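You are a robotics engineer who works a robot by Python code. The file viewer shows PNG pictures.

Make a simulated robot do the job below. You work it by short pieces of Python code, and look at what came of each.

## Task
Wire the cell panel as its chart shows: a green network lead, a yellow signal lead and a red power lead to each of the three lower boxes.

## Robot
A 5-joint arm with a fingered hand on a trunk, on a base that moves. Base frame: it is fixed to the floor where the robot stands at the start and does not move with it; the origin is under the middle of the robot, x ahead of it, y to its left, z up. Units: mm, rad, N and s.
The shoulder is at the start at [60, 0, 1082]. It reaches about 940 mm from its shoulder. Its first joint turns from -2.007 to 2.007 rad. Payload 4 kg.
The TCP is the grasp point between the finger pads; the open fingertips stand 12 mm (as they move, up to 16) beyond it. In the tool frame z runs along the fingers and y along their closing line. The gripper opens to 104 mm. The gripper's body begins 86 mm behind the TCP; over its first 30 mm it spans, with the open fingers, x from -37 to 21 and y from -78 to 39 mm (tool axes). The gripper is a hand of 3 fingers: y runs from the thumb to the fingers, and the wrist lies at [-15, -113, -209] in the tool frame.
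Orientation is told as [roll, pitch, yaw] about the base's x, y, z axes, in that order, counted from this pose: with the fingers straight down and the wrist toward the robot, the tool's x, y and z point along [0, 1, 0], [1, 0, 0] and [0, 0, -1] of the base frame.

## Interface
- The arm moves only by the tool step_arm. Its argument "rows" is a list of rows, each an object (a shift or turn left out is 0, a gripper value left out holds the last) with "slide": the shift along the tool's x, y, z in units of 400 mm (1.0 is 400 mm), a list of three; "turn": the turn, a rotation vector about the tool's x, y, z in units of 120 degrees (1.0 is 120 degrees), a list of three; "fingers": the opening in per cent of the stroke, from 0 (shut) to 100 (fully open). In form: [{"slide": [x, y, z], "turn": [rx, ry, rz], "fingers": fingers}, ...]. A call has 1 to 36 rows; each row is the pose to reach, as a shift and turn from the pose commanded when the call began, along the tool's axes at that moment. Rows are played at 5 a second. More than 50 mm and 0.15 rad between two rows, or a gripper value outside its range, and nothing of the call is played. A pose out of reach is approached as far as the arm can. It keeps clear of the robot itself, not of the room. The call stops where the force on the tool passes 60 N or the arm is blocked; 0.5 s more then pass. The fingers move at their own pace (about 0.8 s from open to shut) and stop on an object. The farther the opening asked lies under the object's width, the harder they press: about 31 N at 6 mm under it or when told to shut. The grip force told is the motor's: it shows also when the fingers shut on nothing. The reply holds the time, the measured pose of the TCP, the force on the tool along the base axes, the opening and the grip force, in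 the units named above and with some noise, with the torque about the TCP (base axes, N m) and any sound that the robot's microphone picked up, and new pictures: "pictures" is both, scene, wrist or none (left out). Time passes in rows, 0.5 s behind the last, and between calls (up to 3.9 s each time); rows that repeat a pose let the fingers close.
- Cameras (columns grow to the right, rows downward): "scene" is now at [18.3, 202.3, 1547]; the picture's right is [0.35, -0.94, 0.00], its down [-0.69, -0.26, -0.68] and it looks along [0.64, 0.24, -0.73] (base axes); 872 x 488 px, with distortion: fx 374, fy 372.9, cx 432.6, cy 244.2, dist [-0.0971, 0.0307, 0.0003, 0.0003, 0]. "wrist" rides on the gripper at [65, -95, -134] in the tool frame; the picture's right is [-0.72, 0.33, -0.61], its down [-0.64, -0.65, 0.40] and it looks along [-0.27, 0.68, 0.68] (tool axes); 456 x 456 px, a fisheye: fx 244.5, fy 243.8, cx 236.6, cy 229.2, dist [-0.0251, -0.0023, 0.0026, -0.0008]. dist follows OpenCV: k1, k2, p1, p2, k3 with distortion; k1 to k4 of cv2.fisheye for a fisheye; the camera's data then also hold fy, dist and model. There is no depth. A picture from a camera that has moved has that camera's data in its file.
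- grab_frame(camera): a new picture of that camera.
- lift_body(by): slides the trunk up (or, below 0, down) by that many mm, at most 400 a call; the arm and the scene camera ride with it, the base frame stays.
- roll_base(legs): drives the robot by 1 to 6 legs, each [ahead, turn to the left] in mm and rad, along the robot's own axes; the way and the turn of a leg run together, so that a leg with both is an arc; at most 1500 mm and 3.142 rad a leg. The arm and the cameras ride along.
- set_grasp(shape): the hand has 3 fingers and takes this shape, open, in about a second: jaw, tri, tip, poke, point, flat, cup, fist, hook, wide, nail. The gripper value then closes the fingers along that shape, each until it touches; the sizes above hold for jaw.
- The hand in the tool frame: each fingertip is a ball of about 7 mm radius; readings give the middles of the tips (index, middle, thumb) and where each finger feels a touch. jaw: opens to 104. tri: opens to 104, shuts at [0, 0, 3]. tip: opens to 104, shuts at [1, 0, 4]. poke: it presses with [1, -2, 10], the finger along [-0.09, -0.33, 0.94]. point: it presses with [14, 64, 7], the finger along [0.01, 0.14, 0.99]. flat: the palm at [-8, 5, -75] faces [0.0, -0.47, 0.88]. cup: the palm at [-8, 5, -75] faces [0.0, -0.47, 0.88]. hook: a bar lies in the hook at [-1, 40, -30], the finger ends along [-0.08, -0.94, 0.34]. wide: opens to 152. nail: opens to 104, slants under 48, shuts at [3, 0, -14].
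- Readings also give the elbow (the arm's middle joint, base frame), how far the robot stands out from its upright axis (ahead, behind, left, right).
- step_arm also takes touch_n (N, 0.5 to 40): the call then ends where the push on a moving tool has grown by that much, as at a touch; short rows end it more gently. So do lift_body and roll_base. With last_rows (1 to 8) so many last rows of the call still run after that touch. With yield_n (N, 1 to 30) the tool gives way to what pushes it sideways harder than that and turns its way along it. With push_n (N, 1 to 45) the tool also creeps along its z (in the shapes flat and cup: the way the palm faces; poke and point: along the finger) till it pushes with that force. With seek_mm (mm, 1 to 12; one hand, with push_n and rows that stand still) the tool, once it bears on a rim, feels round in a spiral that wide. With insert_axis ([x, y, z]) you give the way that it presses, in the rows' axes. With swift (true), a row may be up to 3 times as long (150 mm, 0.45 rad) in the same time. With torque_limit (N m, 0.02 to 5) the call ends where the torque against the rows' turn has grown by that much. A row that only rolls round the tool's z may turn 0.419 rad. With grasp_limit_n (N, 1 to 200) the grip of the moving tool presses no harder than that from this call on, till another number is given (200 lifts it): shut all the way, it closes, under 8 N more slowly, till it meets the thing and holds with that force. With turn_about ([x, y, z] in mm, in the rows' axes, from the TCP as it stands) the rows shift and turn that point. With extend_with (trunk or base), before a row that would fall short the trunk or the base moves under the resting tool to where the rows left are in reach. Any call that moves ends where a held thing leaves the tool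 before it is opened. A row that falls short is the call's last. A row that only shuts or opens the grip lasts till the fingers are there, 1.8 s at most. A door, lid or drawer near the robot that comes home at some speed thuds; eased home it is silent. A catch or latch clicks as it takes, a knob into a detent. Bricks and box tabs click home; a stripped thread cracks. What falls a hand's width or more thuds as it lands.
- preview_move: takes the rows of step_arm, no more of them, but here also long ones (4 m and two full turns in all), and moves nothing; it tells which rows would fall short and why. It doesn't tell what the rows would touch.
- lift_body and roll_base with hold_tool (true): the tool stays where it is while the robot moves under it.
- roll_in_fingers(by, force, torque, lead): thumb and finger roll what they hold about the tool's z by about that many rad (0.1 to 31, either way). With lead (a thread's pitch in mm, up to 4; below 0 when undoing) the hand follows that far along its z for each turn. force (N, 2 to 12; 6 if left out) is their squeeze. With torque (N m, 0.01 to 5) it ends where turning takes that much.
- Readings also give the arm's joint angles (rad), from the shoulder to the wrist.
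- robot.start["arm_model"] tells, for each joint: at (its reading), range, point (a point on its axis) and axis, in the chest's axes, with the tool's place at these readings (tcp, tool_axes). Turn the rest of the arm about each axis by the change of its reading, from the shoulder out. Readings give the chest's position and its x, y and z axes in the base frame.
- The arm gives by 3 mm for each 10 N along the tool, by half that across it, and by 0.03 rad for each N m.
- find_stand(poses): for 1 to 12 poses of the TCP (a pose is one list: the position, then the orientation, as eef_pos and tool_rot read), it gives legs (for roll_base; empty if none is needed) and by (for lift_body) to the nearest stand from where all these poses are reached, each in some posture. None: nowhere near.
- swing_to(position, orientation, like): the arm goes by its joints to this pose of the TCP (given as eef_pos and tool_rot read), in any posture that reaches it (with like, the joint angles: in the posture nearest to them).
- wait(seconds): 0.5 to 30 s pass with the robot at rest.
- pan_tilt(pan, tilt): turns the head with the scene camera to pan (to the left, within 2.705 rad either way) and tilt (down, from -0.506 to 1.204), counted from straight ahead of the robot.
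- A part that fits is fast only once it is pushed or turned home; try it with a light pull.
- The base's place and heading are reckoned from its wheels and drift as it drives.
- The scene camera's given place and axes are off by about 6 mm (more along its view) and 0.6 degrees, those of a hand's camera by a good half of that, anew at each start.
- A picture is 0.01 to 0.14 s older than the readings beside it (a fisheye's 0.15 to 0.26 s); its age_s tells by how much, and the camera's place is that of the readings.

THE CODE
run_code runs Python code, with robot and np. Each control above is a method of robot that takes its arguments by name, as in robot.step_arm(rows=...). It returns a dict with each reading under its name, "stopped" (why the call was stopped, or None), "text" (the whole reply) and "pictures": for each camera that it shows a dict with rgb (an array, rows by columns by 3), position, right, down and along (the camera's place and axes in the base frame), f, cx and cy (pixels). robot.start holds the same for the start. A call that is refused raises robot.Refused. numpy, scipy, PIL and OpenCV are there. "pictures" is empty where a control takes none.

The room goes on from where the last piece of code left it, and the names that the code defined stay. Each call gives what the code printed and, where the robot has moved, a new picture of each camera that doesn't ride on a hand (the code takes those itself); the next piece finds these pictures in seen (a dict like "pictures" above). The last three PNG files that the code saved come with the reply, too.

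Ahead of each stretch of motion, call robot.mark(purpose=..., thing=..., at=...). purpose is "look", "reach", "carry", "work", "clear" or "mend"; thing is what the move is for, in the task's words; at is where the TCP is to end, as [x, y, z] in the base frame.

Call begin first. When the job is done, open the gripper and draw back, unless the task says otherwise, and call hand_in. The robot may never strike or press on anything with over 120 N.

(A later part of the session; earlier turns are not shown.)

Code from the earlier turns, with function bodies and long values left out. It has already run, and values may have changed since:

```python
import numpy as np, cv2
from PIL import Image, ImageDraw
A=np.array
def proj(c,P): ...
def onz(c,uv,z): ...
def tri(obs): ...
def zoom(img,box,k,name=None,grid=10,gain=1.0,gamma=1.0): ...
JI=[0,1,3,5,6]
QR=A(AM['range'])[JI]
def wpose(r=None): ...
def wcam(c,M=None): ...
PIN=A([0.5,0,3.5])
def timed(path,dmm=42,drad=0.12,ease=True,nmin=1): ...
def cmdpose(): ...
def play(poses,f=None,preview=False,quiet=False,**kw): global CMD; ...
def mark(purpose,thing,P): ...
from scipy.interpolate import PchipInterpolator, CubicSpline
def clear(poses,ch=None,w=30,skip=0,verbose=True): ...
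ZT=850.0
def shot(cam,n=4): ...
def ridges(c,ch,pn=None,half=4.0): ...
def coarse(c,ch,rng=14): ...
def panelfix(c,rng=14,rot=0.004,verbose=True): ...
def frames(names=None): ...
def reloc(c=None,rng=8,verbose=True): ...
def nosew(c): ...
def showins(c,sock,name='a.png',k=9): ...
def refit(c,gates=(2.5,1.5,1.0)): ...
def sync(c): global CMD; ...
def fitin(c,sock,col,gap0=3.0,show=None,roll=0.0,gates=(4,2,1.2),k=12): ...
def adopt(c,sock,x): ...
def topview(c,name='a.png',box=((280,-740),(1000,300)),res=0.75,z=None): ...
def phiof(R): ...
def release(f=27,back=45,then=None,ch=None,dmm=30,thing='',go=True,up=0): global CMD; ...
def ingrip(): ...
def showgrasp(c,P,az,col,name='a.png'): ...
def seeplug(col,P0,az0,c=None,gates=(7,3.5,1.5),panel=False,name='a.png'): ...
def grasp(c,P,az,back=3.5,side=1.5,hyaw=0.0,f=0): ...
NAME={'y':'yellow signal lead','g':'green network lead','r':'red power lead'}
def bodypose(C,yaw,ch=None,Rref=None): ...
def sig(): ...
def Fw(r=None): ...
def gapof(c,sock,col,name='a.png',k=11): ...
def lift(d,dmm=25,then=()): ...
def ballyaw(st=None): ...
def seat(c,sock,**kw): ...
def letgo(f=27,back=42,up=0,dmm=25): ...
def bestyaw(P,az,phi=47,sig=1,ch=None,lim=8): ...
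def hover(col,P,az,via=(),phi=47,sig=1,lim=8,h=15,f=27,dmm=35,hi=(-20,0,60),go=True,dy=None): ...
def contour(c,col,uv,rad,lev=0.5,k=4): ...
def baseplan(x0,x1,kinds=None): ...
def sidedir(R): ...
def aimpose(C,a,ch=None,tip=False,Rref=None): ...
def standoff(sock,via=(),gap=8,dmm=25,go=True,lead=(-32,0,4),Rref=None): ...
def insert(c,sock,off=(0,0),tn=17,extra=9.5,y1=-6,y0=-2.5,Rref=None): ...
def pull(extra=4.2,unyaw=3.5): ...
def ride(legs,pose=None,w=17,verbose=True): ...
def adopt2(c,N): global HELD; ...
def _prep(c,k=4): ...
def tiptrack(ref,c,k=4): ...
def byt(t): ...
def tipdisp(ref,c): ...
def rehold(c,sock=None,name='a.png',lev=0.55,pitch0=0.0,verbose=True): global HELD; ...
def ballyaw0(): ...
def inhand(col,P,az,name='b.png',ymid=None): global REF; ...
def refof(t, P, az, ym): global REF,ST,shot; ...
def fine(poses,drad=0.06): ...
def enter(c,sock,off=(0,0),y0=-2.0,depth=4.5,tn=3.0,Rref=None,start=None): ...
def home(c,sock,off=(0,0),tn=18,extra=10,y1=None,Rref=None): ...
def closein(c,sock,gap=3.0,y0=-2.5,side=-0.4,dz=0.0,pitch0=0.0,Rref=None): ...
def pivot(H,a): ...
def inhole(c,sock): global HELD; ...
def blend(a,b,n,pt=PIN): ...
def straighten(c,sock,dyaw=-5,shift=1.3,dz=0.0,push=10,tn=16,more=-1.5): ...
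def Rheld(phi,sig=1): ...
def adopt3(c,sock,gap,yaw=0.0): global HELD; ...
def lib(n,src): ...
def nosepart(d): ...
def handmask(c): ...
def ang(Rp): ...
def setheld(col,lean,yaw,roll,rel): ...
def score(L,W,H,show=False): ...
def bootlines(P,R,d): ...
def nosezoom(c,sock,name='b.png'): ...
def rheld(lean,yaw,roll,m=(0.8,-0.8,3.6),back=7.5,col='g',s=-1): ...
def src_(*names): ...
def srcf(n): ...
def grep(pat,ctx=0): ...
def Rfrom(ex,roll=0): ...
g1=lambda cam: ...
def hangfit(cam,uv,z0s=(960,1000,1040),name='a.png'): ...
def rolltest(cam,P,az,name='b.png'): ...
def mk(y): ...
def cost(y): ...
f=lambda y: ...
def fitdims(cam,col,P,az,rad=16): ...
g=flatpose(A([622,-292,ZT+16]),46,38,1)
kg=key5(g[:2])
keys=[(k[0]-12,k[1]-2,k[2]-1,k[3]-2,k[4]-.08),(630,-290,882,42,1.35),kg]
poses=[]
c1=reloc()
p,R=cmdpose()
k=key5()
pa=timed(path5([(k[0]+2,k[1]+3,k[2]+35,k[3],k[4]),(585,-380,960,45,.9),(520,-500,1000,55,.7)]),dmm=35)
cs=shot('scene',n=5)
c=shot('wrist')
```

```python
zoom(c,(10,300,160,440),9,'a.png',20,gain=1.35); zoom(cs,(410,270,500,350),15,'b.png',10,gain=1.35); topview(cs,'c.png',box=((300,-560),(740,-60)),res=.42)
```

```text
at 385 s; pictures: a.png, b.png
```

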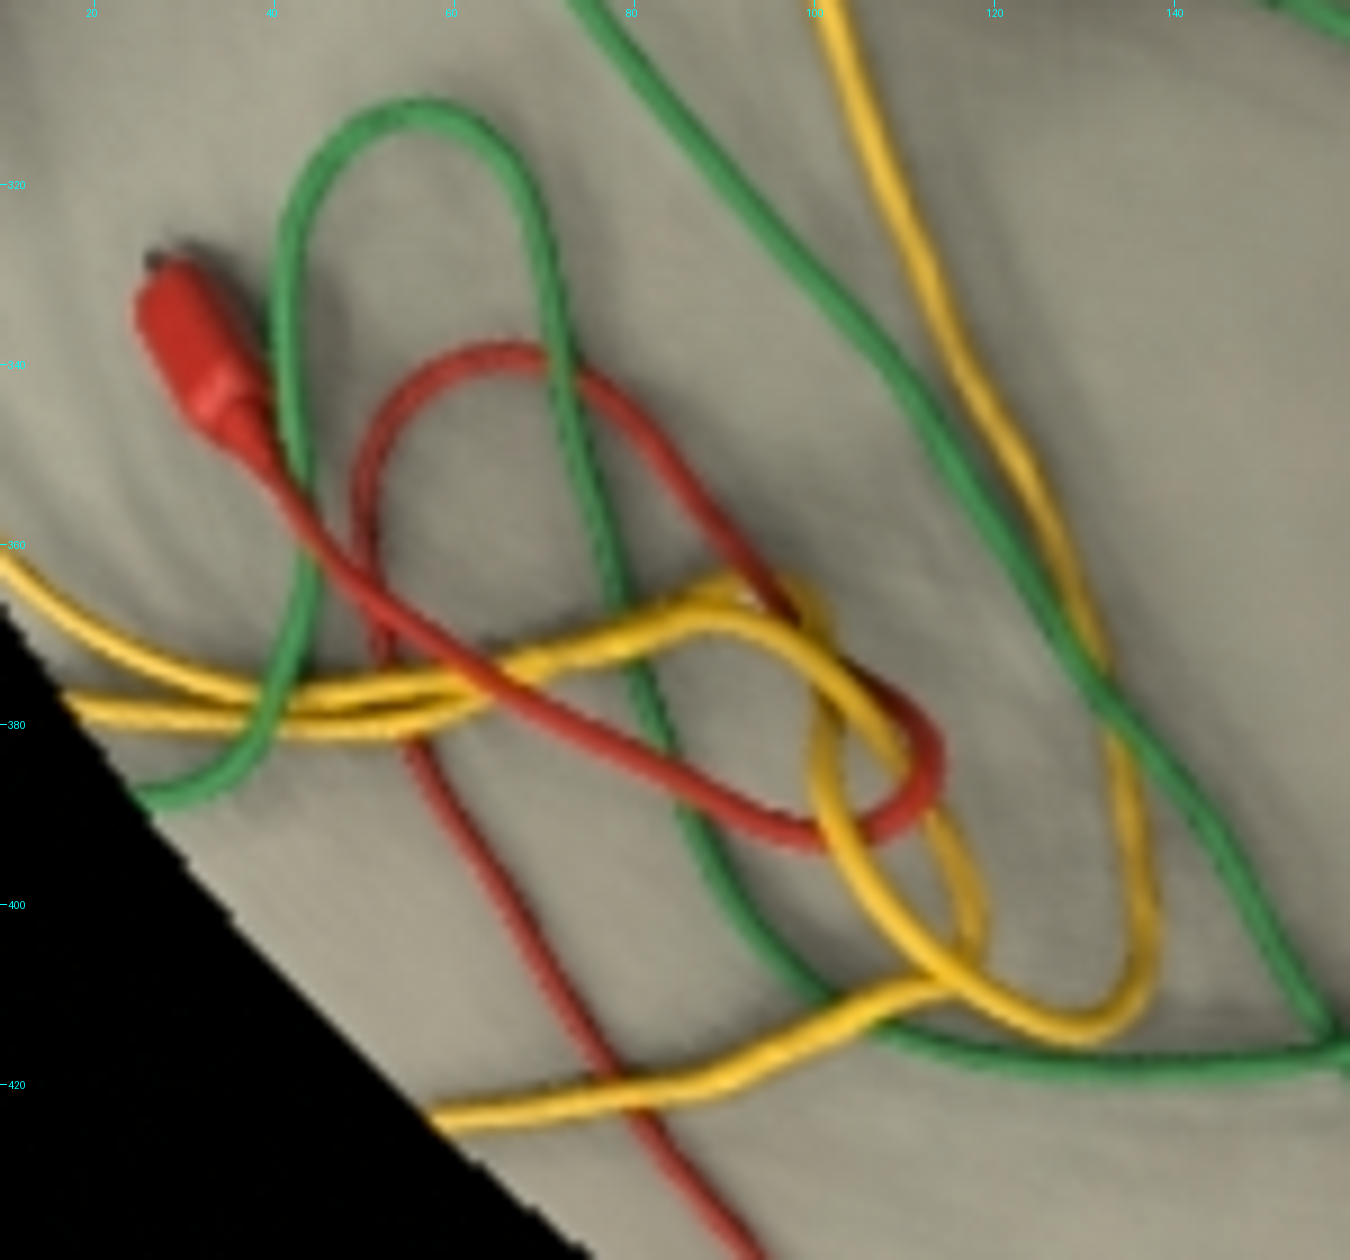

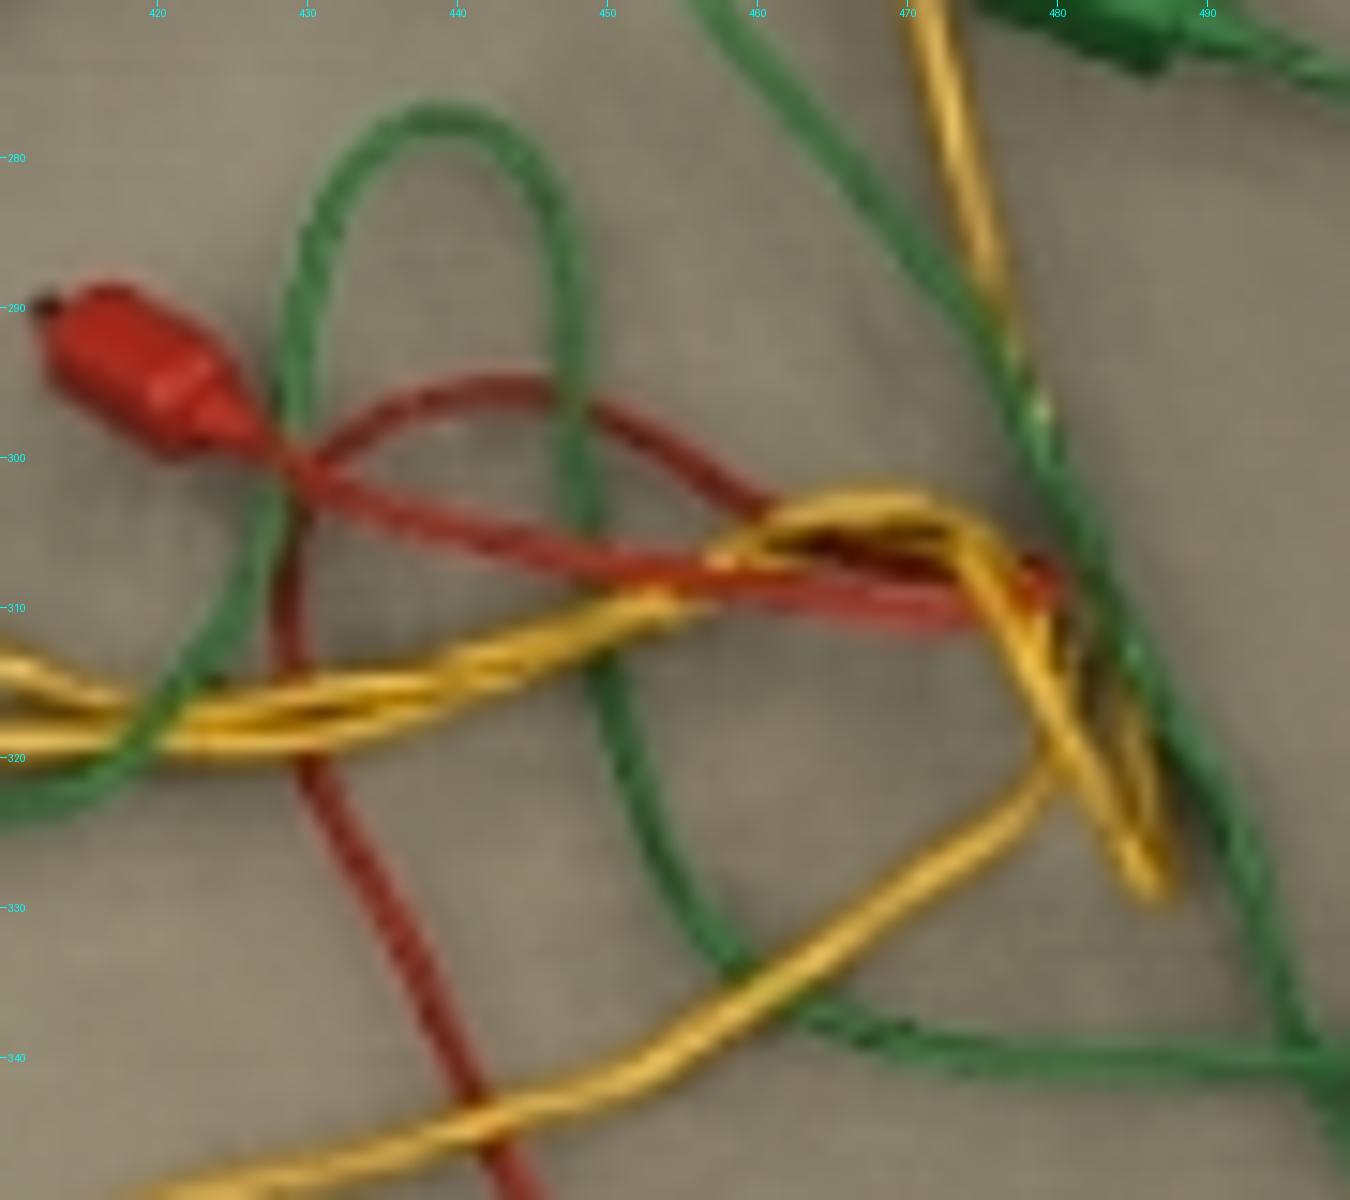

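```python
c=shot('wrist',n=10); c=reloc(c); cs=shot('scene',n=10); cf,x,_=panelfix(wcam(cs),6)
def sharp(im): im=np.asarray(im,np.float32); return np.clip(im+1.2*(im-cv2.GaussianBlur(im,(0,0),1.0)),0,255)
O=Image.new('RGB',(1800,1100)); O.paste(zoom(sharp(c['rgb']),(78,352,128,413),18,None,10,gain=1.4),(0,0)); O.paste(zoom(sharp(cs['rgb']),(446,292,494,336),18,None,10,gain=1.45),(920,0)); O.save('a.png')
def curve3(c1,p1,c2,p2,zmax=930):
    p2=A(p2,float); t=np.r_[0,np.cumsum(np.linalg.norm(np.diff(p2,axis=0),axis=1))]; D=PchipInterpolator(t,p2)(np.linspace(0,t[-1],400)); out=[]
    for uv in p1:
        zs=np.arange(850,zmax,.5); X=A([onz(c1,uv,z) for z in zs]); e=np.linalg.norm(proj(c2,X)[:,None]-D[None],axis=2).min(1)
        m=[i for i in range(len(zs)) if e[i]<1.0 and e[i]<=e[max(i-1,0)] and e[i]<=e[min(i+1,len(zs)-1)]] or [e.argmin()]
        out.append((uv,[tuple(X[i].round().astype(int).tolist()) for i in m[:3]]))
    for o in out: print(o)
print(c['fix']['position'],cf['position'])
print('red'); curve3(c['fix'],[(65,398),(55,380),(50,355),(65,339),(73,341),(85,352),(93,363),(98,369),(104,374),(110,378),(113,384),(110,390),(102,392),(88,388),(75,381),(63,374),(52,366),(43,357),(36,347)],cf,[(442,344),(431,321),(429,310),(430,302),(436,297),(443,295),(449,297),(460,303),(466,306),(473,307),(478,308),(480,309),(477,310.3),(472,310),(460,309),(448,307),(436,303),(428,299),(423,296)])
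print('Y3'); curve3(c['fix'],[(35,380),(52,380),(78,370),(86,366),(92,364),(98,366),(101,372),(101,380),(101,388),(106,398),(115,407),(128,413)],cf,[(410,319),(428,319),(440,316),(450,311),(458,306),(464,303),(470,303),(474,306),(480,318),(486,328),(487,322),(484,312)])
print('Y2'); curve3(c['fix'],[(40,376),(55,375),(70,373),(80,370),(88,367),(95,369),(102,376),(110,386),(116,397),(117,406),(100,413)],cf,[(410,314),(420,317),(432,316),(445,313),(456,307),(464,305),(472,305),(476,308),(480,312),(481,320),(470,328),(458,336)])
```

```text
panel n 122 med px 0.04 shift [-1.1  1.   0.5] rot [-0.21  0.21  0.01] sd [0.66 0.46 0.29]
panel n 130 med px 0.06 shift [ 0.5  0.3 -0. ] rot [-0.1   0.01  0.12] sd [ 1.37  1.17 30.  ]
[ 494.446 -436.307 1160.857] [ 252.093 -142.837 1533.582]
red
((65, 398), [(527, -283, 850), (519, -320, 926)])
((55, 380), [(552, -286, 854), (543, -311, 904), (538, -324, 930)])
((50, 355), [(582, -300, 855), (579, -305, 867), (572, -316, 891)])
((65, 339), [(590, -332, 852), (590, -332, 853), (590, -333, 854)])
((73, 341), [(582, -342, 852)])
((85, 352), [(561, -351, 859)])
((93, 363), [(546, -350, 850), (543, -355, 869)])
((98, 369), [(535, -354, 862), (533, -358, 876)])
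((104, 374), [(525, -360, 873), (524, -363, 884)])
((110, 378), [(517, -365, 880), (516, -368, 890)])
((113, 384), [(509, -367, 892), (509, -369, 898)])
((110, 390), [(505, -363, 902), (505, -365, 909)])
((102, 392), [(507, -355, 906), (507, -358, 916)])
((88, 388), [(518, -342, 902), (517, -346, 913)])
((75, 381), [(532, -330, 894), (530, -337, 914)])
((63, 374), [(547, -318, 888), (541, -330, 916)])
((52, 366), [(570, -292, 850), (562, -308, 884), (554, -322, 914)])
((43, 357), [(578, -300, 879), (577, -301, 882), (576, -302, 884)])
((36, 347), [(595, -293, 872)])
Y3
((35, 380), [(564, -259, 859)])
((52, 380), [(554, -283, 855)])
((78, 370), [(547, -329, 860), (546, -329, 861), (546, -329, 862)])
((86, 366), [(544, -345, 872)])
((92, 364), [(541, -356, 878)])
((98, 366), [(535, -362, 883)])
((101, 372), [(526, -364, 892)])
((101, 380), [(518, -361, 902)])
((101, 388), [(511, -358, 912)])
((106, 398), [(500, -357, 914)])
((115, 407), [(488, -356, 907), (488, -362, 926)])
((128, 413), [(475, -360, 893), (476, -364, 908)])
Y2
((40, 376), [(566, -268, 856)])
((55, 375), [(557, -290, 853)])
((70, 373), [(549, -315, 857)])
((80, 370), [(543, -336, 872), (543, -336, 874), (543, -336, 874)])
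((88, 367), [(541, -348, 874)])
((95, 369), [(534, -356, 881)])
((102, 376), [(522, -363, 895)])
((110, 386), [(509, -365, 899)])
((116, 397), [(496, -352, 862), (496, -363, 902)])
((117, 406), [(487, -353, 886), (487, -359, 906)])
((100, 413), [(490, -324, 872)])
at 385 s; pictures: a.png
```

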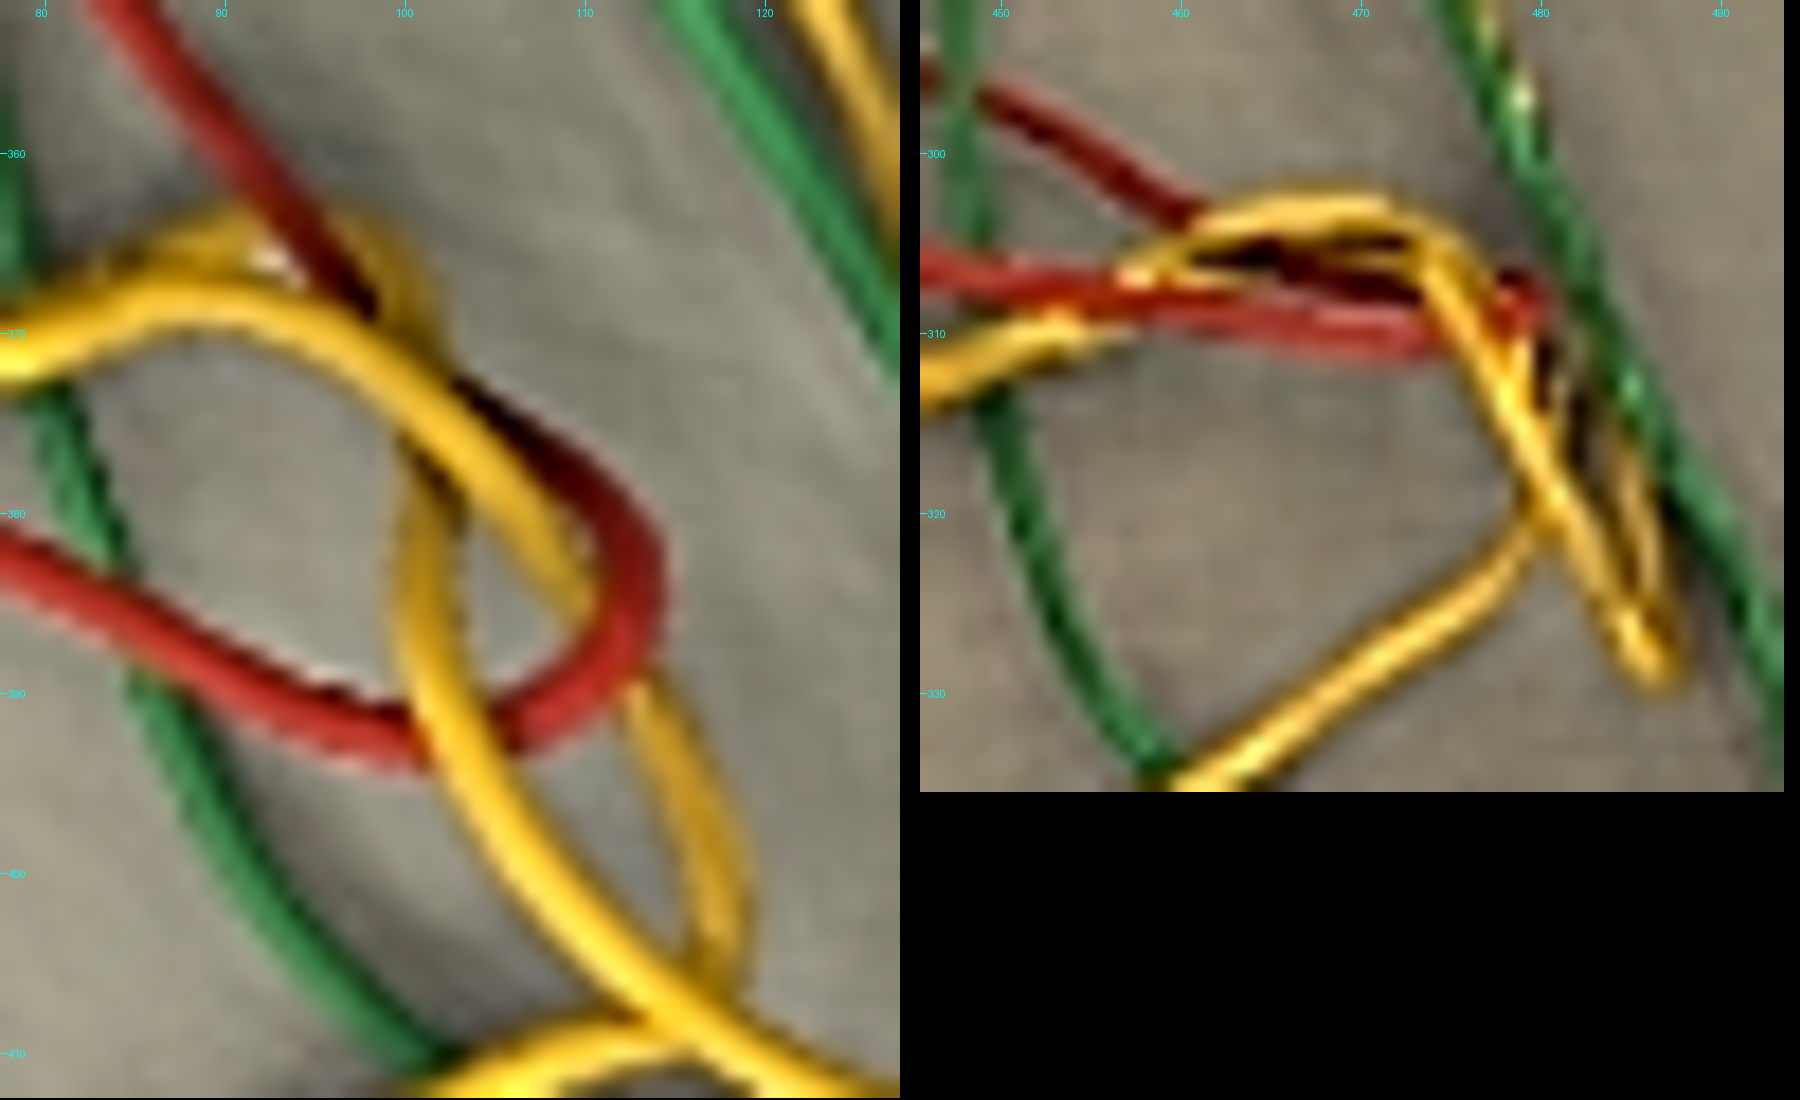

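```python
lib(52,'''
def Rfrom(ex,roll=0):
    ex=unit(ex); ey=unit(np.cross(Wz,ex)); return np.stack([ex,ey,np.cross(ex,ey)],1)@Rv(A([np.radians(roll),0,0]))
def angs(R): return np.degrees([np.arctan2(R[1,0],R[0,0]),np.arcsin(R[2,0]),np.arctan2(R[2,1],R[2,2])]).round(1)
def lowest(P,R,d): return min((P+a@R.T)[:,2].min() for a in parts(d)+[nosepart(d)])-ZT
def fit3(cams,col,P,az,pitch,rolls=(0,22,45,-22),name='a.png',lev=0.5,ground=True,noses=None,show=True):
    """a round plug's full pose from its outline in several pictures"""
    d=DIM[col]; P=A(P,float); Cs=[contour(cm,col,proj(cm,P),int(45*np.linalg.norm(proj(cm,P+cm['right'])-proj(cm,P)))+4,lev=lev) for cm in cams]; out=[]
    mk=lambda x:(P+x[:3],Rfrom(dirn(x[3],x[4]),x[5]),d)
    for r0 in rolls:
        x=A([0,0,0,az,pitch,r0,0.]+[0.]*(len(cams)-1))
        for g in (3,1.8,1.1,.8):
            Ks=[C[np.abs(plugres(cm,C,*mk(x))-x[6+i])<g] for i,(cm,C) in enumerate(zip(cams,Cs))]
            def f(y):
                Q,Rq,_=mk(y); e=np.concatenate([plugres(cm,K,Q,Rq,d)-y[6+i] for i,(cm,K) in enumerate(zip(cams,Ks))]); e=np.sign(e)*np.sqrt(np.log1p((e/(g/3))**2))*(g/3)
                ex=np.concatenate([(proj(cm,Q+Rq[:,0]*(d['L']/2+d['nl']))-n)/.5 for cm,n in zip(cams,noses) if n is not None]) if noses else []
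                return np.r_[e/.6,ex,lowest(Q,Rq,d)/.4 if ground else 0,y[6:]/.25,(y[5]-r0)/25]
            s=least_squares(f,x,x_scale=[1,1,1,3,3,8]+[.2]*len(cams)); x=s.x
        Q,Rq,_=mk(x); out.append((s.cost-0.25*sum(len(K) for K in Ks),Q,Rq,Ks)); print('roll0',r0,'score %.1f'%out[-1][0],Q.round(1),angs(Rq),[len(K) for K in Ks],x[6:].round(2))
    _,Q,Rq,Ks=min(out,key=lambda o:o[0])
    if show:
        O=Image.new('RGB',(620*len(cams),1240))
        for i,cm in enumerate(cams):
            uv=proj(cm,Q); h=int(32*np.linalg.norm(proj(cm,Q+cm['right'])-uv)); k=max(600//(2*h),1); uv=np.round(uv); box=(uv[0]-h,uv[1]-h,uv[0]+h,uv[1]+h)
            O.paste(overlay(cm,[],box,k,None,lines=pluglines(cm,Q,Rq,d),gain=1.4),(620*i,0)); O.paste(zoom(cm,box,k,None,10,gain=1.5),(620*i,620))
        O.save(name)
    return Q,Rq
''')
P0,e=tri([(c['fix'],(31,338)),(cf,(418,294))]); print(P0,e)
Q,Rq=fit3([c['fix'],cf],'r',P0,15,-25)
```

```text
[ 610.622 -287.828  863.754] [array([0.4, 0.6]), array([-0.2, -0.3])]
roll0 0 score -19.4 [ 609.5 -289.1  862.9] [ 17.6 -25.8  10. ] [65, 45] [-0.03  0.  ]
roll0 22 score -19.5 [ 609.5 -288.6  862.7] [ 18.5 -25.3  22.1] [65, 45] [-0.1   0.14]
roll0 45 score -18.6 [ 609.4 -288.3  862.6] [ 19.1 -25.2  31.1] [66, 40] [-0.12  0.24]
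roll0 -22 score -18.7 [ 609.5 -289.1  862.9] [ 17.5 -25.7   9.5] [66, 45] [-0.03  0.  ]
at 385 s; pictures: a.png
```

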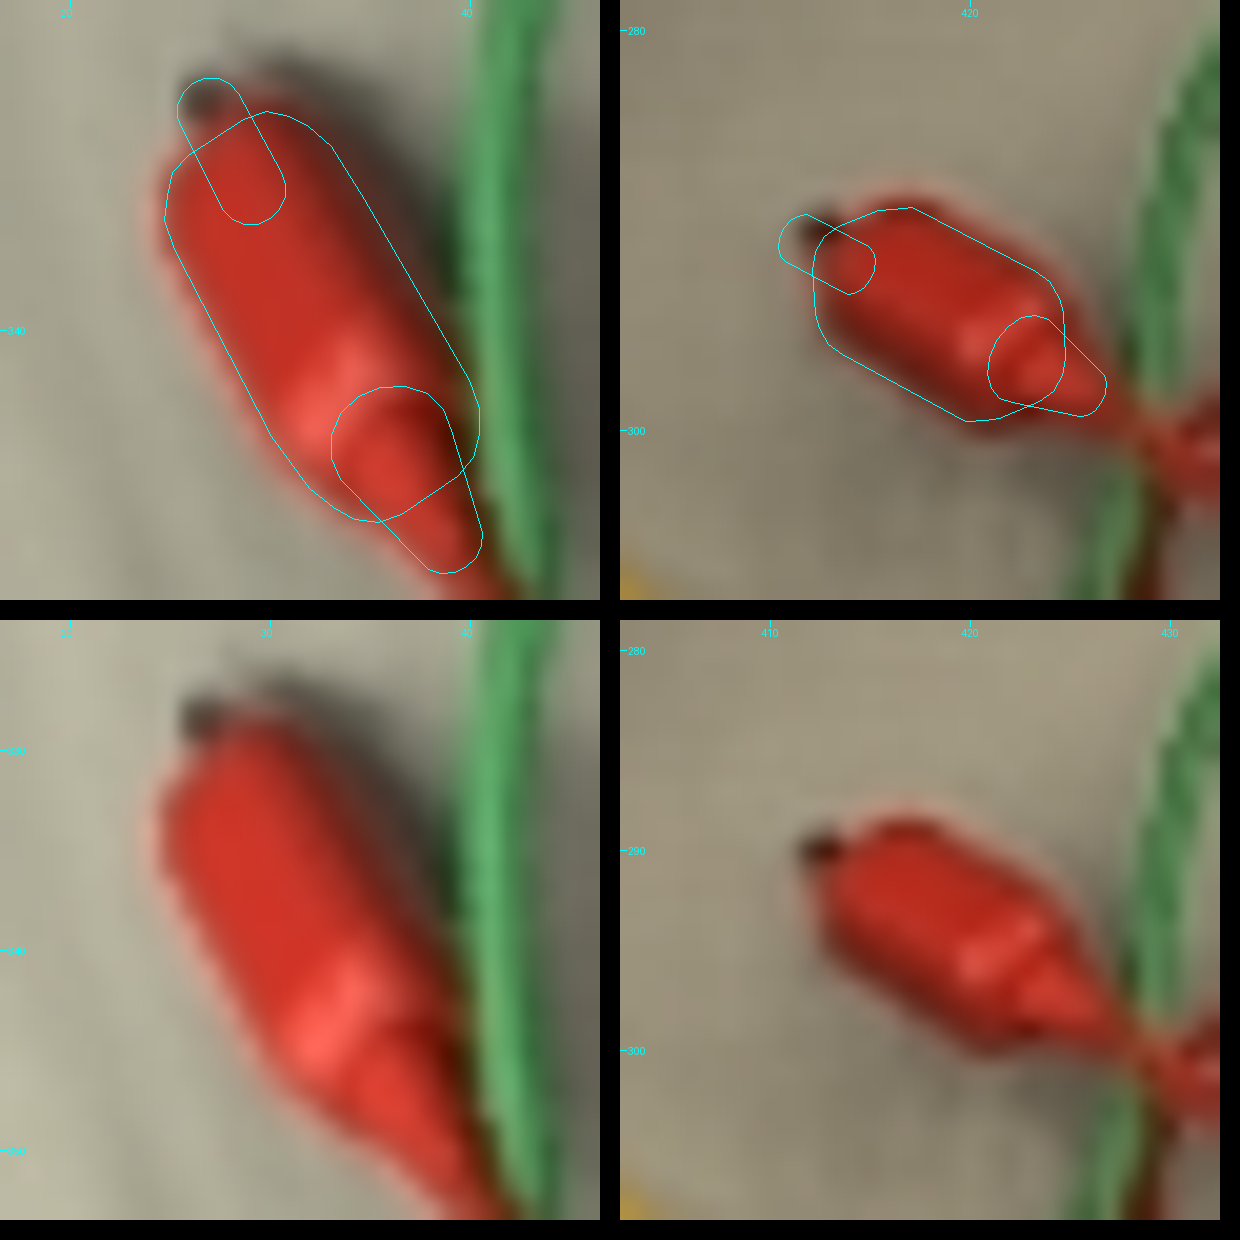

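```python
import glob,os,re
fs=sorted(glob.glob('lib*.py'),key=lambda s:int(re.findall(r'\d+',s)[0]))
print(os.getcwd(),len(fs),sum(os.path.getsize(f) for f in fs))
import ast
ALL={}
for f in fs:
    s=open(f).read()
    try: t=ast.parse(s)
    except Exception as e: print(f,e); continue
    for n in t.body:
        if isinstance(n,ast.FunctionDef):
            ALL[n.name]=(f,ast.get_source_segment(s,n))
print(len(ALL))
for k,(f,s) in ALL.items(): print(f,s.split('\n')[0])
```

```text
a]).as_matrix()
lib1.py def Ry(a): return Rot.from_rotvec([0,a,0]).as_matrix()
lib1.py def Rv(v): return Rot.from_rotvec(v).as_matrix()
lib1.py def rv(R): return Rot.from_matrix(R).as_rotvec()
lib1.py def rpy2R(r): return Rot.from_euler('xyz',r).as_matrix()@R0
lib1.py def R2rpy(R): return Rot.from_matrix(R@R0.T).as_euler('xyz')
lib1.py def fk(q,pts=False):
lib1.py def _pl(v):
lib1.py def ik(p,R):
lib1.py def qmargin(q): return np.minimum(q-QR[:,0],QR[:,1]-q).min()
lib1.py def upd(r):
lib1.py def pose(r=None):
lib1.py def chest(r=None):
lib1.py def joints(r=None): return A((r or ST)['joint angles'])[JI]
lib1.py def mkrow(p0,Ra,p,R,f=None):
lib2.py def cmask(im,col):
lib2.py def blobs(c,col,rad=2.2,k=4,amin=25):
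lib3.py def setloc(Rm,tm):
lib3.py def wpose(r=None):
lib3.py def wchest(r=None):
lib3.py def toB(P): return MR.T@(A(P,float)-Mt)
lib3.py def stand(r=None):
lib3.py def wcam(c,M=None):
lib3.py def Rgrasp(az,phi,sig=1):
lib3.py def wik(p,R,ch=None):
lib3.py def wfk(q,ch=None):
lib3.py def fit5(P,R,axis,pt=PIN,ch=None,span=1.2):
lib3.py def snap5(p,R,ch=None):
lib3.py def dense(ways,ch=None,mode='j',n=60,blend=0.35):
lib3.py def timed(path,dmm=42,drad=0.12,ease=True,nmin=1):
lib3.py def cmdpose():
lib3.py def brief(r):
lib3.py def play(poses,f=None,preview=False,quiet=False,**kw):
lib3.py def mark(purpose,thing,P): robot.mark(purpose=purpose,thing=thing,at=[float(v) for v in toB(P)])
lib6.py def shot(cam,n=4):
lib3.py def info(p,R,ch=None):
lib4.py def spl(ways,ch=None,n=120,cart=False):
lib4.py def boxd(P,lo,hi):
lib4.py def obstacles():
lib4.py def handsph(w=30):
lib4.py def clear(poses,ch=None,w=30,skip=0,verbose=True):
lib5.py def campose_tool(c):
lib5.py def toolcam(c):
lib5.py def cpose(c=None):
lib5.py def colness(im,col):
lib14.py def contour(c,col,uv,rad,lev=0.5,k=4):
lib5.py def ring(x,r,n=16): t=np.linspace(0,2*np.pi,n,endpoint=False); return np.stack([np.full(n,x),r*np.cos(t),r*np.sin(t)],1)
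lib5.py def rbox(L,Wd,H,rc,re):
lib5.py def parts(d):
lib21.py def nosepart(d):
lib5.py def hull2(uv): return uv[ConvexHull(uv).vertices]
lib5.py def sdist(H,P):
lib5.py def plugres(c,C,P,R,d):
lib5.py def pluglines(c,P,R,d):
lib6.py def touches(r=None):
lib6.py def holdpose(nose,dirn=(1,0,0),ch=None,Rref=None):
lib6.py def chat(x,z=None):
lib45.py def baseclear(path):
lib6.py def drive(legs,**kw):
lib7.py def setsock():
lib7.py def sname(b,j,k): return ('123','ABC','XYZ')[b][j] if k else ('cam','grip','guard')[b]+('NET','SIG','PWR')[j]
lib7.py def scen(b,j,k,pn=None):
lib7.py def chroma(im):
lib7.py def samp(im,uv):
lib7.py def fpts(pn=None):
lib7.py def movecam(c,x):
lib7.py def inview(c,uv):
lib7.py def ridges(c,ch,pn=None,half=4.0):
lib7.py def coarse(c,ch,rng=14):
lib7.py def panelfix(c,rng=14,rot=0.004,verbose=True):
lib7.py def frames(names=None):
lib8.py def reloc(c=None,rng=8,verbose=True):
lib8.py def nosew(c):
lib8.py def showins(c,sock,name='a.png',k=9):
lib8.py def refit(c,gates=(2.5,1.5,1.0)):
lib9.py def phiof(R): return np.degrees(np.arccos(-R[2,2]))
lib9.py def release(f=27,back=45,then=None,ch=None,dmm=30,thing='',go=True,up=0):
lib9.py def ingrip():
lib9.py def showgrasp(c,P,az,col,name='a.png'):
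lib25.py def seeplug(col,P0,az0,c=None,gates=(7,3.5,1.5),panel=False,name='a.png',spread=(0,-14,14)):
lib24.py def grasp(c,P,az,back=3.5,side=1.5,hyaw=0.0,f=0,lim=200):
lib18.py def inhand(col,P,az,name='b.png',ymid=None):
lib10.py def bodypose(C,yaw,ch=None,Rref=None):
lib10.py def sig(): return 1 if HELD['R'][0,0]>0 else -1
lib15.py def standoff(sock,via=(),gap=8,dmm=25,go=True,lead=(-32,0,4),Rref=None):
lib10.py def Fw(r=None):
lib15.py def insert(c,sock,off=(0,0),tn=17,extra=9.5,y1=-6,y0=-2.5,Rref=None):
lib15.py def pull(extra=4.2,unyaw=3.5):
lib10.py def gapof(c,sock,col,name='a.png',k=11):
lib10.py def lift(d,dmm=25,then=()):
lib18.py def rehold(c,sock=None,name='a.png',lev=0.55,pitch0=0.0,verbose=True):
lib12.py def seat(c,sock,**kw):
lib12.py def ballyaw(st=None):
lib13.py def letgo(f=27,back=42,up=0,dmm=25):
lib13.py def bestyaw(P,az,phi=47,sig=1,ch=None,lim=8):
lib13.py def hover(col,P,az,via=(),phi=47,sig=1,lim=8,h=15,f=27,dmm=35,hi=(-20,0,60),go=True,dy=None):
lib14.py def baseplan(x0,x1,kinds=None):
lib15.py def sidedir(R):
lib15.py def aimpose(C,a,ch=None,tip=False,Rref=None):
lib15.py def ride(legs,pose=None,w=17,verbose=True):
lib19.py def enter(c,sock,off=(0,0),y0=-2.0,depth=4.5,tn=3.0,Rref=None,start=None):
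lib19.py def home(c,sock,off=(0,0),tn=18,extra=10,y1=None,Rref=None):
lib16.py def adopt2(c,N):
lib17.py def _prep(c,k=4):
lib17.py def tiptrack(ref,c,k=4):
lib18.py def tipdisp(ref,c):
lib18.py def ballyaw0(): return float(np.degrees(np.arcsin(-REF['R'][1,0])))
lib19.py def fine(poses,drad=0.06):
lib20.py def pivot(H,a):
lib20.py def inhole(c,sock):
lib22.py def upright(R):
lib22.py def holdcheck(legs,g,w=27):
lib22.py def legsto(x1,x0=None):
lib22.py def fakeheld(col,phi,sig=1,back=3.5,h=9.7):
lib23.py def legs2(x1,x0=None,hw=0.0,tw=150):
lib23.py def levelphi(sock,ch=None,col='g',sig=1,yaw=-1.0,x=2.0):
lib24.py def flatpose(P,phi,az0,sig=1,ch=None):
lib24.py def leanof(R,sig): return np.degrees(np.arctan2(sig*R[2,0],-R[2,2]))
lib24.py def turnflat(phi1,az0,sig=1,shift=(0,0),z1=None,go=True,drad=0.115):
lib36.py def edgefit(cam,P,R,d,free,iters=(3.5,2.0,1.2),prior=None,mask=None,nose=True,boot=False):
lib27.py def handmask(c):
lib25.py def boxlines(P,R,d):
lib25.py def showbox(cam,P,R,K,name='a.png',extra=(),k=11):
lib26.py def heldinfo():
lib26.py def refitg(c,sock=None,name='a.png',starts=(0,.1,-.1),iters=(3,2,1.2,1.0)):
lib27.py def dirn(yaw,pitch): return Rz(np.radians(yaw))@Ry(-np.radians(pitch))[:,0]
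lib27.py def aim2(N,yaw,pitch,ch=None): return holdpose(A(N,float),dirn(yaw,pitch),ch=ch)
lib28.py def levelaim(N,roll=1.5,k=2.2,ch=None):
lib29.py def fitin(c,sock,depth=None,name='a.png',adopt=True):
lib30.py def nudge(c,steps,tn=12,hold=1,**kw):
lib31.py def tug(unroll=5.0,extra=4.2,side=None):
lib32.py def standfor(P,az,phi,sig,u,h=-np.pi/2,vr=(-1200,800),inward=False):
lib32.py def jpose(p,R,**dq):
lib49.py def descend(c,P,az,back=3.5,side=0.5,hyaw=0.0,tn=2.0,f=None):
lib33.py def ontable(h=9.7):
lib34.py def shut(lim=200,up=0.2):
lib37.py def bootobs(cam,P,R,d,hw=1.5,mask=None):
lib37.py def rearfit(c,sock=None,name='a.png',starts=(0,.08,-.08),ref=None,nose=True,prior=(1.0,.6,.8,.03,.15,.04)):
lib37.py def rearmask(c):
lib38.py def rearin(c,sock,depth=2.0,name='a.png',starts=((0,0,0),(6,0,-8),(-5,0,5),(6,-4,-8),(0,-4,0),(12,0,-14)),lat=.5,pin=1.0):
lib39.py def nudge2(c,steps,tn=12,hold=1,**kw):
lib40.py def rearmulti(c,ref,n=40,sr=(.12,.08,.1),st=(1,1,1.3),seed=0,nose=False,prior=(1.2,.8,1.3,.2,.2,.15),extra=None):
lib42.py def pose5(P,beta,q5,ch=None,pt=PIN):
lib48.py def betaof(R,p=None,ch=None):
lib41.py def plugdir(R,H=None):
lib48.py def key5(pose=None,ch=None):
lib42.py def path5(keys,ch=None,n=160,start=None):
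lib43.py def sceneloc(cs,obs,apply=True):
lib43.py def seatedpt(s): return SOCK[s]+[-15,0,0]
lib46.py def losfix(y=None):
lib46.py def nosestate(c,sock):
lib46.py def enterg(c,sock,yaw=-1.0,pitch=0.0,off=(0,0),depth=4.5,tn=3.0,first=None):
lib47.py def rel5(q1,r,z,beta,q5):
lib47.py def away(keys,back=42,up=4,f=27,dmm=40,drad=.13,go=True):
lib47.py def look(pan,tilt,n=3):
lib48.py def levelaz(P,az,phi=46,sig=1,ch=None): return flatpose(A(P,float),phi,az,sig,ch)[2]
lib48.py def slidefor(P,az,phi=46,sig=1,rng=(-150,150)):
lib50.py def tosock(sock,keys,gap=8,yaw=-2.5,lead=(-34,0,6),dmm=32,drad=.14,go=True):
lib51.py def refitr(c,sock=None,name='a.png',lev=0.5,y=None,sp=3.0,sy=12.0,sr=12.0,nose=None,adopt=True,yaws=(0,6,-6),size=False):
lib52.py def Rfrom(ex,roll=0):
lib52.py def angs(R): return np.degrees([np.arctan2(R[1,0],R[0,0]),np.arcsin(R[2,0]),np.arctan2(R[2,1],R[2,2])]).round(1)
lib52.py def lowest(P,R,d): return min((P+a@R.T)[:,2].min() for a in parts(d)+[nosepart(d)])-ZT
lib52.py def fit3(cams,col,P,az,pitch,rolls=(0,22,45,-22),name='a.png',lev=0.5,ground=True,noses=None,show=True):
at 385 s; pictures: none, as the robot has not moved
```

```python
def S(*names):
    for n in names: print('#',ALL[n][0]); print(ALL[n][1])
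S('fk','ik','wpose','wchest','stand','wcam','Rgrasp','wik','wfk','fit5','snap5','timed','cmdpose','brief','play','info','spl')
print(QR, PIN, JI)
```

```text
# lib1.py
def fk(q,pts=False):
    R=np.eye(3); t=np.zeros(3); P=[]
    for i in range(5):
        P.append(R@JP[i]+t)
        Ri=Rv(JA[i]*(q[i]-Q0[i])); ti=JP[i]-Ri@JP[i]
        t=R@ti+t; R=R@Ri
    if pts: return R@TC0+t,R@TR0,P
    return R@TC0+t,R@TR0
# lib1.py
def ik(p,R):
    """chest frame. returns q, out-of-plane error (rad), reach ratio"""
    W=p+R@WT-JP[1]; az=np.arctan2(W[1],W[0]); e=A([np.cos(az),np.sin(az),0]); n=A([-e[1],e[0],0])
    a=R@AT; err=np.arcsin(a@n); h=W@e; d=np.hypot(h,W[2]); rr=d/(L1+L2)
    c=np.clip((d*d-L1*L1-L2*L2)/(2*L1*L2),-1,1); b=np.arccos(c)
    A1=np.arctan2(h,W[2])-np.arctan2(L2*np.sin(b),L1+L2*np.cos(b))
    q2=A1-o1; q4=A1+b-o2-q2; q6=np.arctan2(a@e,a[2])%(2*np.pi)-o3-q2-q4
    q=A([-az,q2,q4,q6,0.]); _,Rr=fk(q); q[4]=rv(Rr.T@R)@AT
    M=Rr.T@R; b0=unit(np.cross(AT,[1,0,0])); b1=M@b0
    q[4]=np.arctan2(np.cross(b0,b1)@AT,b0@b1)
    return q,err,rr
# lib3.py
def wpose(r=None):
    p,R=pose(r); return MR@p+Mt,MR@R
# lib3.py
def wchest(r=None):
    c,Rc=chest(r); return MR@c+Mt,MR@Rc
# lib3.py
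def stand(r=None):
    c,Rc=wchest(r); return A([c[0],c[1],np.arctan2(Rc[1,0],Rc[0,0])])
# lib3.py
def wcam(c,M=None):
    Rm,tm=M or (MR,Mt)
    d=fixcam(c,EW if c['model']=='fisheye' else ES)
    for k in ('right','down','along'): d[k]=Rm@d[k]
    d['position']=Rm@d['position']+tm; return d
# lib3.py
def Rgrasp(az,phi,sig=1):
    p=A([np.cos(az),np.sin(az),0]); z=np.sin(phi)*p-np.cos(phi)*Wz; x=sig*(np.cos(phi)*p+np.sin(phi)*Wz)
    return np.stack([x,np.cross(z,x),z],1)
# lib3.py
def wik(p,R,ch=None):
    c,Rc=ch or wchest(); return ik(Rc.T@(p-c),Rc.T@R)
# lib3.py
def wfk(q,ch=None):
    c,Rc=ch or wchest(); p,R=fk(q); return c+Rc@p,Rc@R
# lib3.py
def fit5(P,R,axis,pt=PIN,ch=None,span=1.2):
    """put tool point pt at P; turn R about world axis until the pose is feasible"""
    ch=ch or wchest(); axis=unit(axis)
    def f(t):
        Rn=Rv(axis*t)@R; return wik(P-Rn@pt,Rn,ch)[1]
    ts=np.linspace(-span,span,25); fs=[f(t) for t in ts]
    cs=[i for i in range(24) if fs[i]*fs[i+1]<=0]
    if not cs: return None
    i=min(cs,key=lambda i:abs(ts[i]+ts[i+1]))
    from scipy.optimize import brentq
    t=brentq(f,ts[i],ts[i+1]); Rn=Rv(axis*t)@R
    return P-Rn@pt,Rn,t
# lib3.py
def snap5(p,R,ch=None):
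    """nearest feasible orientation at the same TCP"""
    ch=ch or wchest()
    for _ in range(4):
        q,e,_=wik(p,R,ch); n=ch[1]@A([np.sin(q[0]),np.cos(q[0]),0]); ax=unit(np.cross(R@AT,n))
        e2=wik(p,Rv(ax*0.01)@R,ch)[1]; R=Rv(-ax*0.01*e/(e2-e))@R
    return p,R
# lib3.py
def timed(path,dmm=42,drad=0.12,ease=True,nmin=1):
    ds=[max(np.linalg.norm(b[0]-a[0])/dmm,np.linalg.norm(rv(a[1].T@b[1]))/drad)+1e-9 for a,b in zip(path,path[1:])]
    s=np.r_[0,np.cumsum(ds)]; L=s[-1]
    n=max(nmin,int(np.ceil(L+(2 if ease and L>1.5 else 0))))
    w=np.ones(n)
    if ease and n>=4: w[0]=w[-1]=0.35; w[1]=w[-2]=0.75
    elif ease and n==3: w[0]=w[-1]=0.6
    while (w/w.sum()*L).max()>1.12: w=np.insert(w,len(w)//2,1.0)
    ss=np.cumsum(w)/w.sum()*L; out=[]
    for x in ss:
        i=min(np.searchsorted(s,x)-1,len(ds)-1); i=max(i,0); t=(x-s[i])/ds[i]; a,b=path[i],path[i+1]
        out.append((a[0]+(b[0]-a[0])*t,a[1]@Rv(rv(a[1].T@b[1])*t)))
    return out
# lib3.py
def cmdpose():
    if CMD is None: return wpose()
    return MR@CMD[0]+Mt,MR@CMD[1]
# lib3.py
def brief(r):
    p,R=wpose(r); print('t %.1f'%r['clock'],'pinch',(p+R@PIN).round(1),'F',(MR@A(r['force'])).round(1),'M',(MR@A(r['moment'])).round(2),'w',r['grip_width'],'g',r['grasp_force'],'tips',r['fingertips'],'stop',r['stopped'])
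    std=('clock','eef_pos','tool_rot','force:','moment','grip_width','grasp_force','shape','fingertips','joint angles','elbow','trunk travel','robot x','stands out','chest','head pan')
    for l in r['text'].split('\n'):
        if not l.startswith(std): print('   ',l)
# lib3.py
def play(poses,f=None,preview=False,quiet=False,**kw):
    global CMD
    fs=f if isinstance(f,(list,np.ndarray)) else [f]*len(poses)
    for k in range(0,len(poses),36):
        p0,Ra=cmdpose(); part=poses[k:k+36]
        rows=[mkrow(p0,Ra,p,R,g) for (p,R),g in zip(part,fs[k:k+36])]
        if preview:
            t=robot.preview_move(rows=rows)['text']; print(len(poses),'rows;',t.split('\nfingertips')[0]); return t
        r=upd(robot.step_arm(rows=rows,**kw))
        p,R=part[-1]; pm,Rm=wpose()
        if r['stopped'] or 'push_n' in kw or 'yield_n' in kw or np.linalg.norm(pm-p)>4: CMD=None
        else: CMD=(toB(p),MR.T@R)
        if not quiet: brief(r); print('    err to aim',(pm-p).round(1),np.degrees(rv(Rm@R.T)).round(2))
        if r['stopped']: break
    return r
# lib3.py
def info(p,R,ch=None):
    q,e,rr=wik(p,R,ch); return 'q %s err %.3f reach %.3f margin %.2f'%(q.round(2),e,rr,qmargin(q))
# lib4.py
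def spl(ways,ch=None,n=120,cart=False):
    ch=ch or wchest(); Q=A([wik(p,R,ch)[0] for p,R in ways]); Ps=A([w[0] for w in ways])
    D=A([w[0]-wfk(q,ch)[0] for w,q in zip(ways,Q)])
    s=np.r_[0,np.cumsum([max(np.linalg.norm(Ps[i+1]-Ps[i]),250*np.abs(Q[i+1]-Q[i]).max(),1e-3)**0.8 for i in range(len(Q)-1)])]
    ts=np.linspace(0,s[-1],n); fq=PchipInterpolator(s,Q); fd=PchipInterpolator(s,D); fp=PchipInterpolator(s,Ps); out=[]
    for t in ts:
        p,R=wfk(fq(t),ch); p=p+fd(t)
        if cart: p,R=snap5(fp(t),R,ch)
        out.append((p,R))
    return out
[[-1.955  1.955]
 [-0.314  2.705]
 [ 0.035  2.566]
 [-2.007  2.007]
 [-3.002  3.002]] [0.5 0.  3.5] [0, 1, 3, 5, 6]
at 385 s; pictures: none, as the robot has not moved
```

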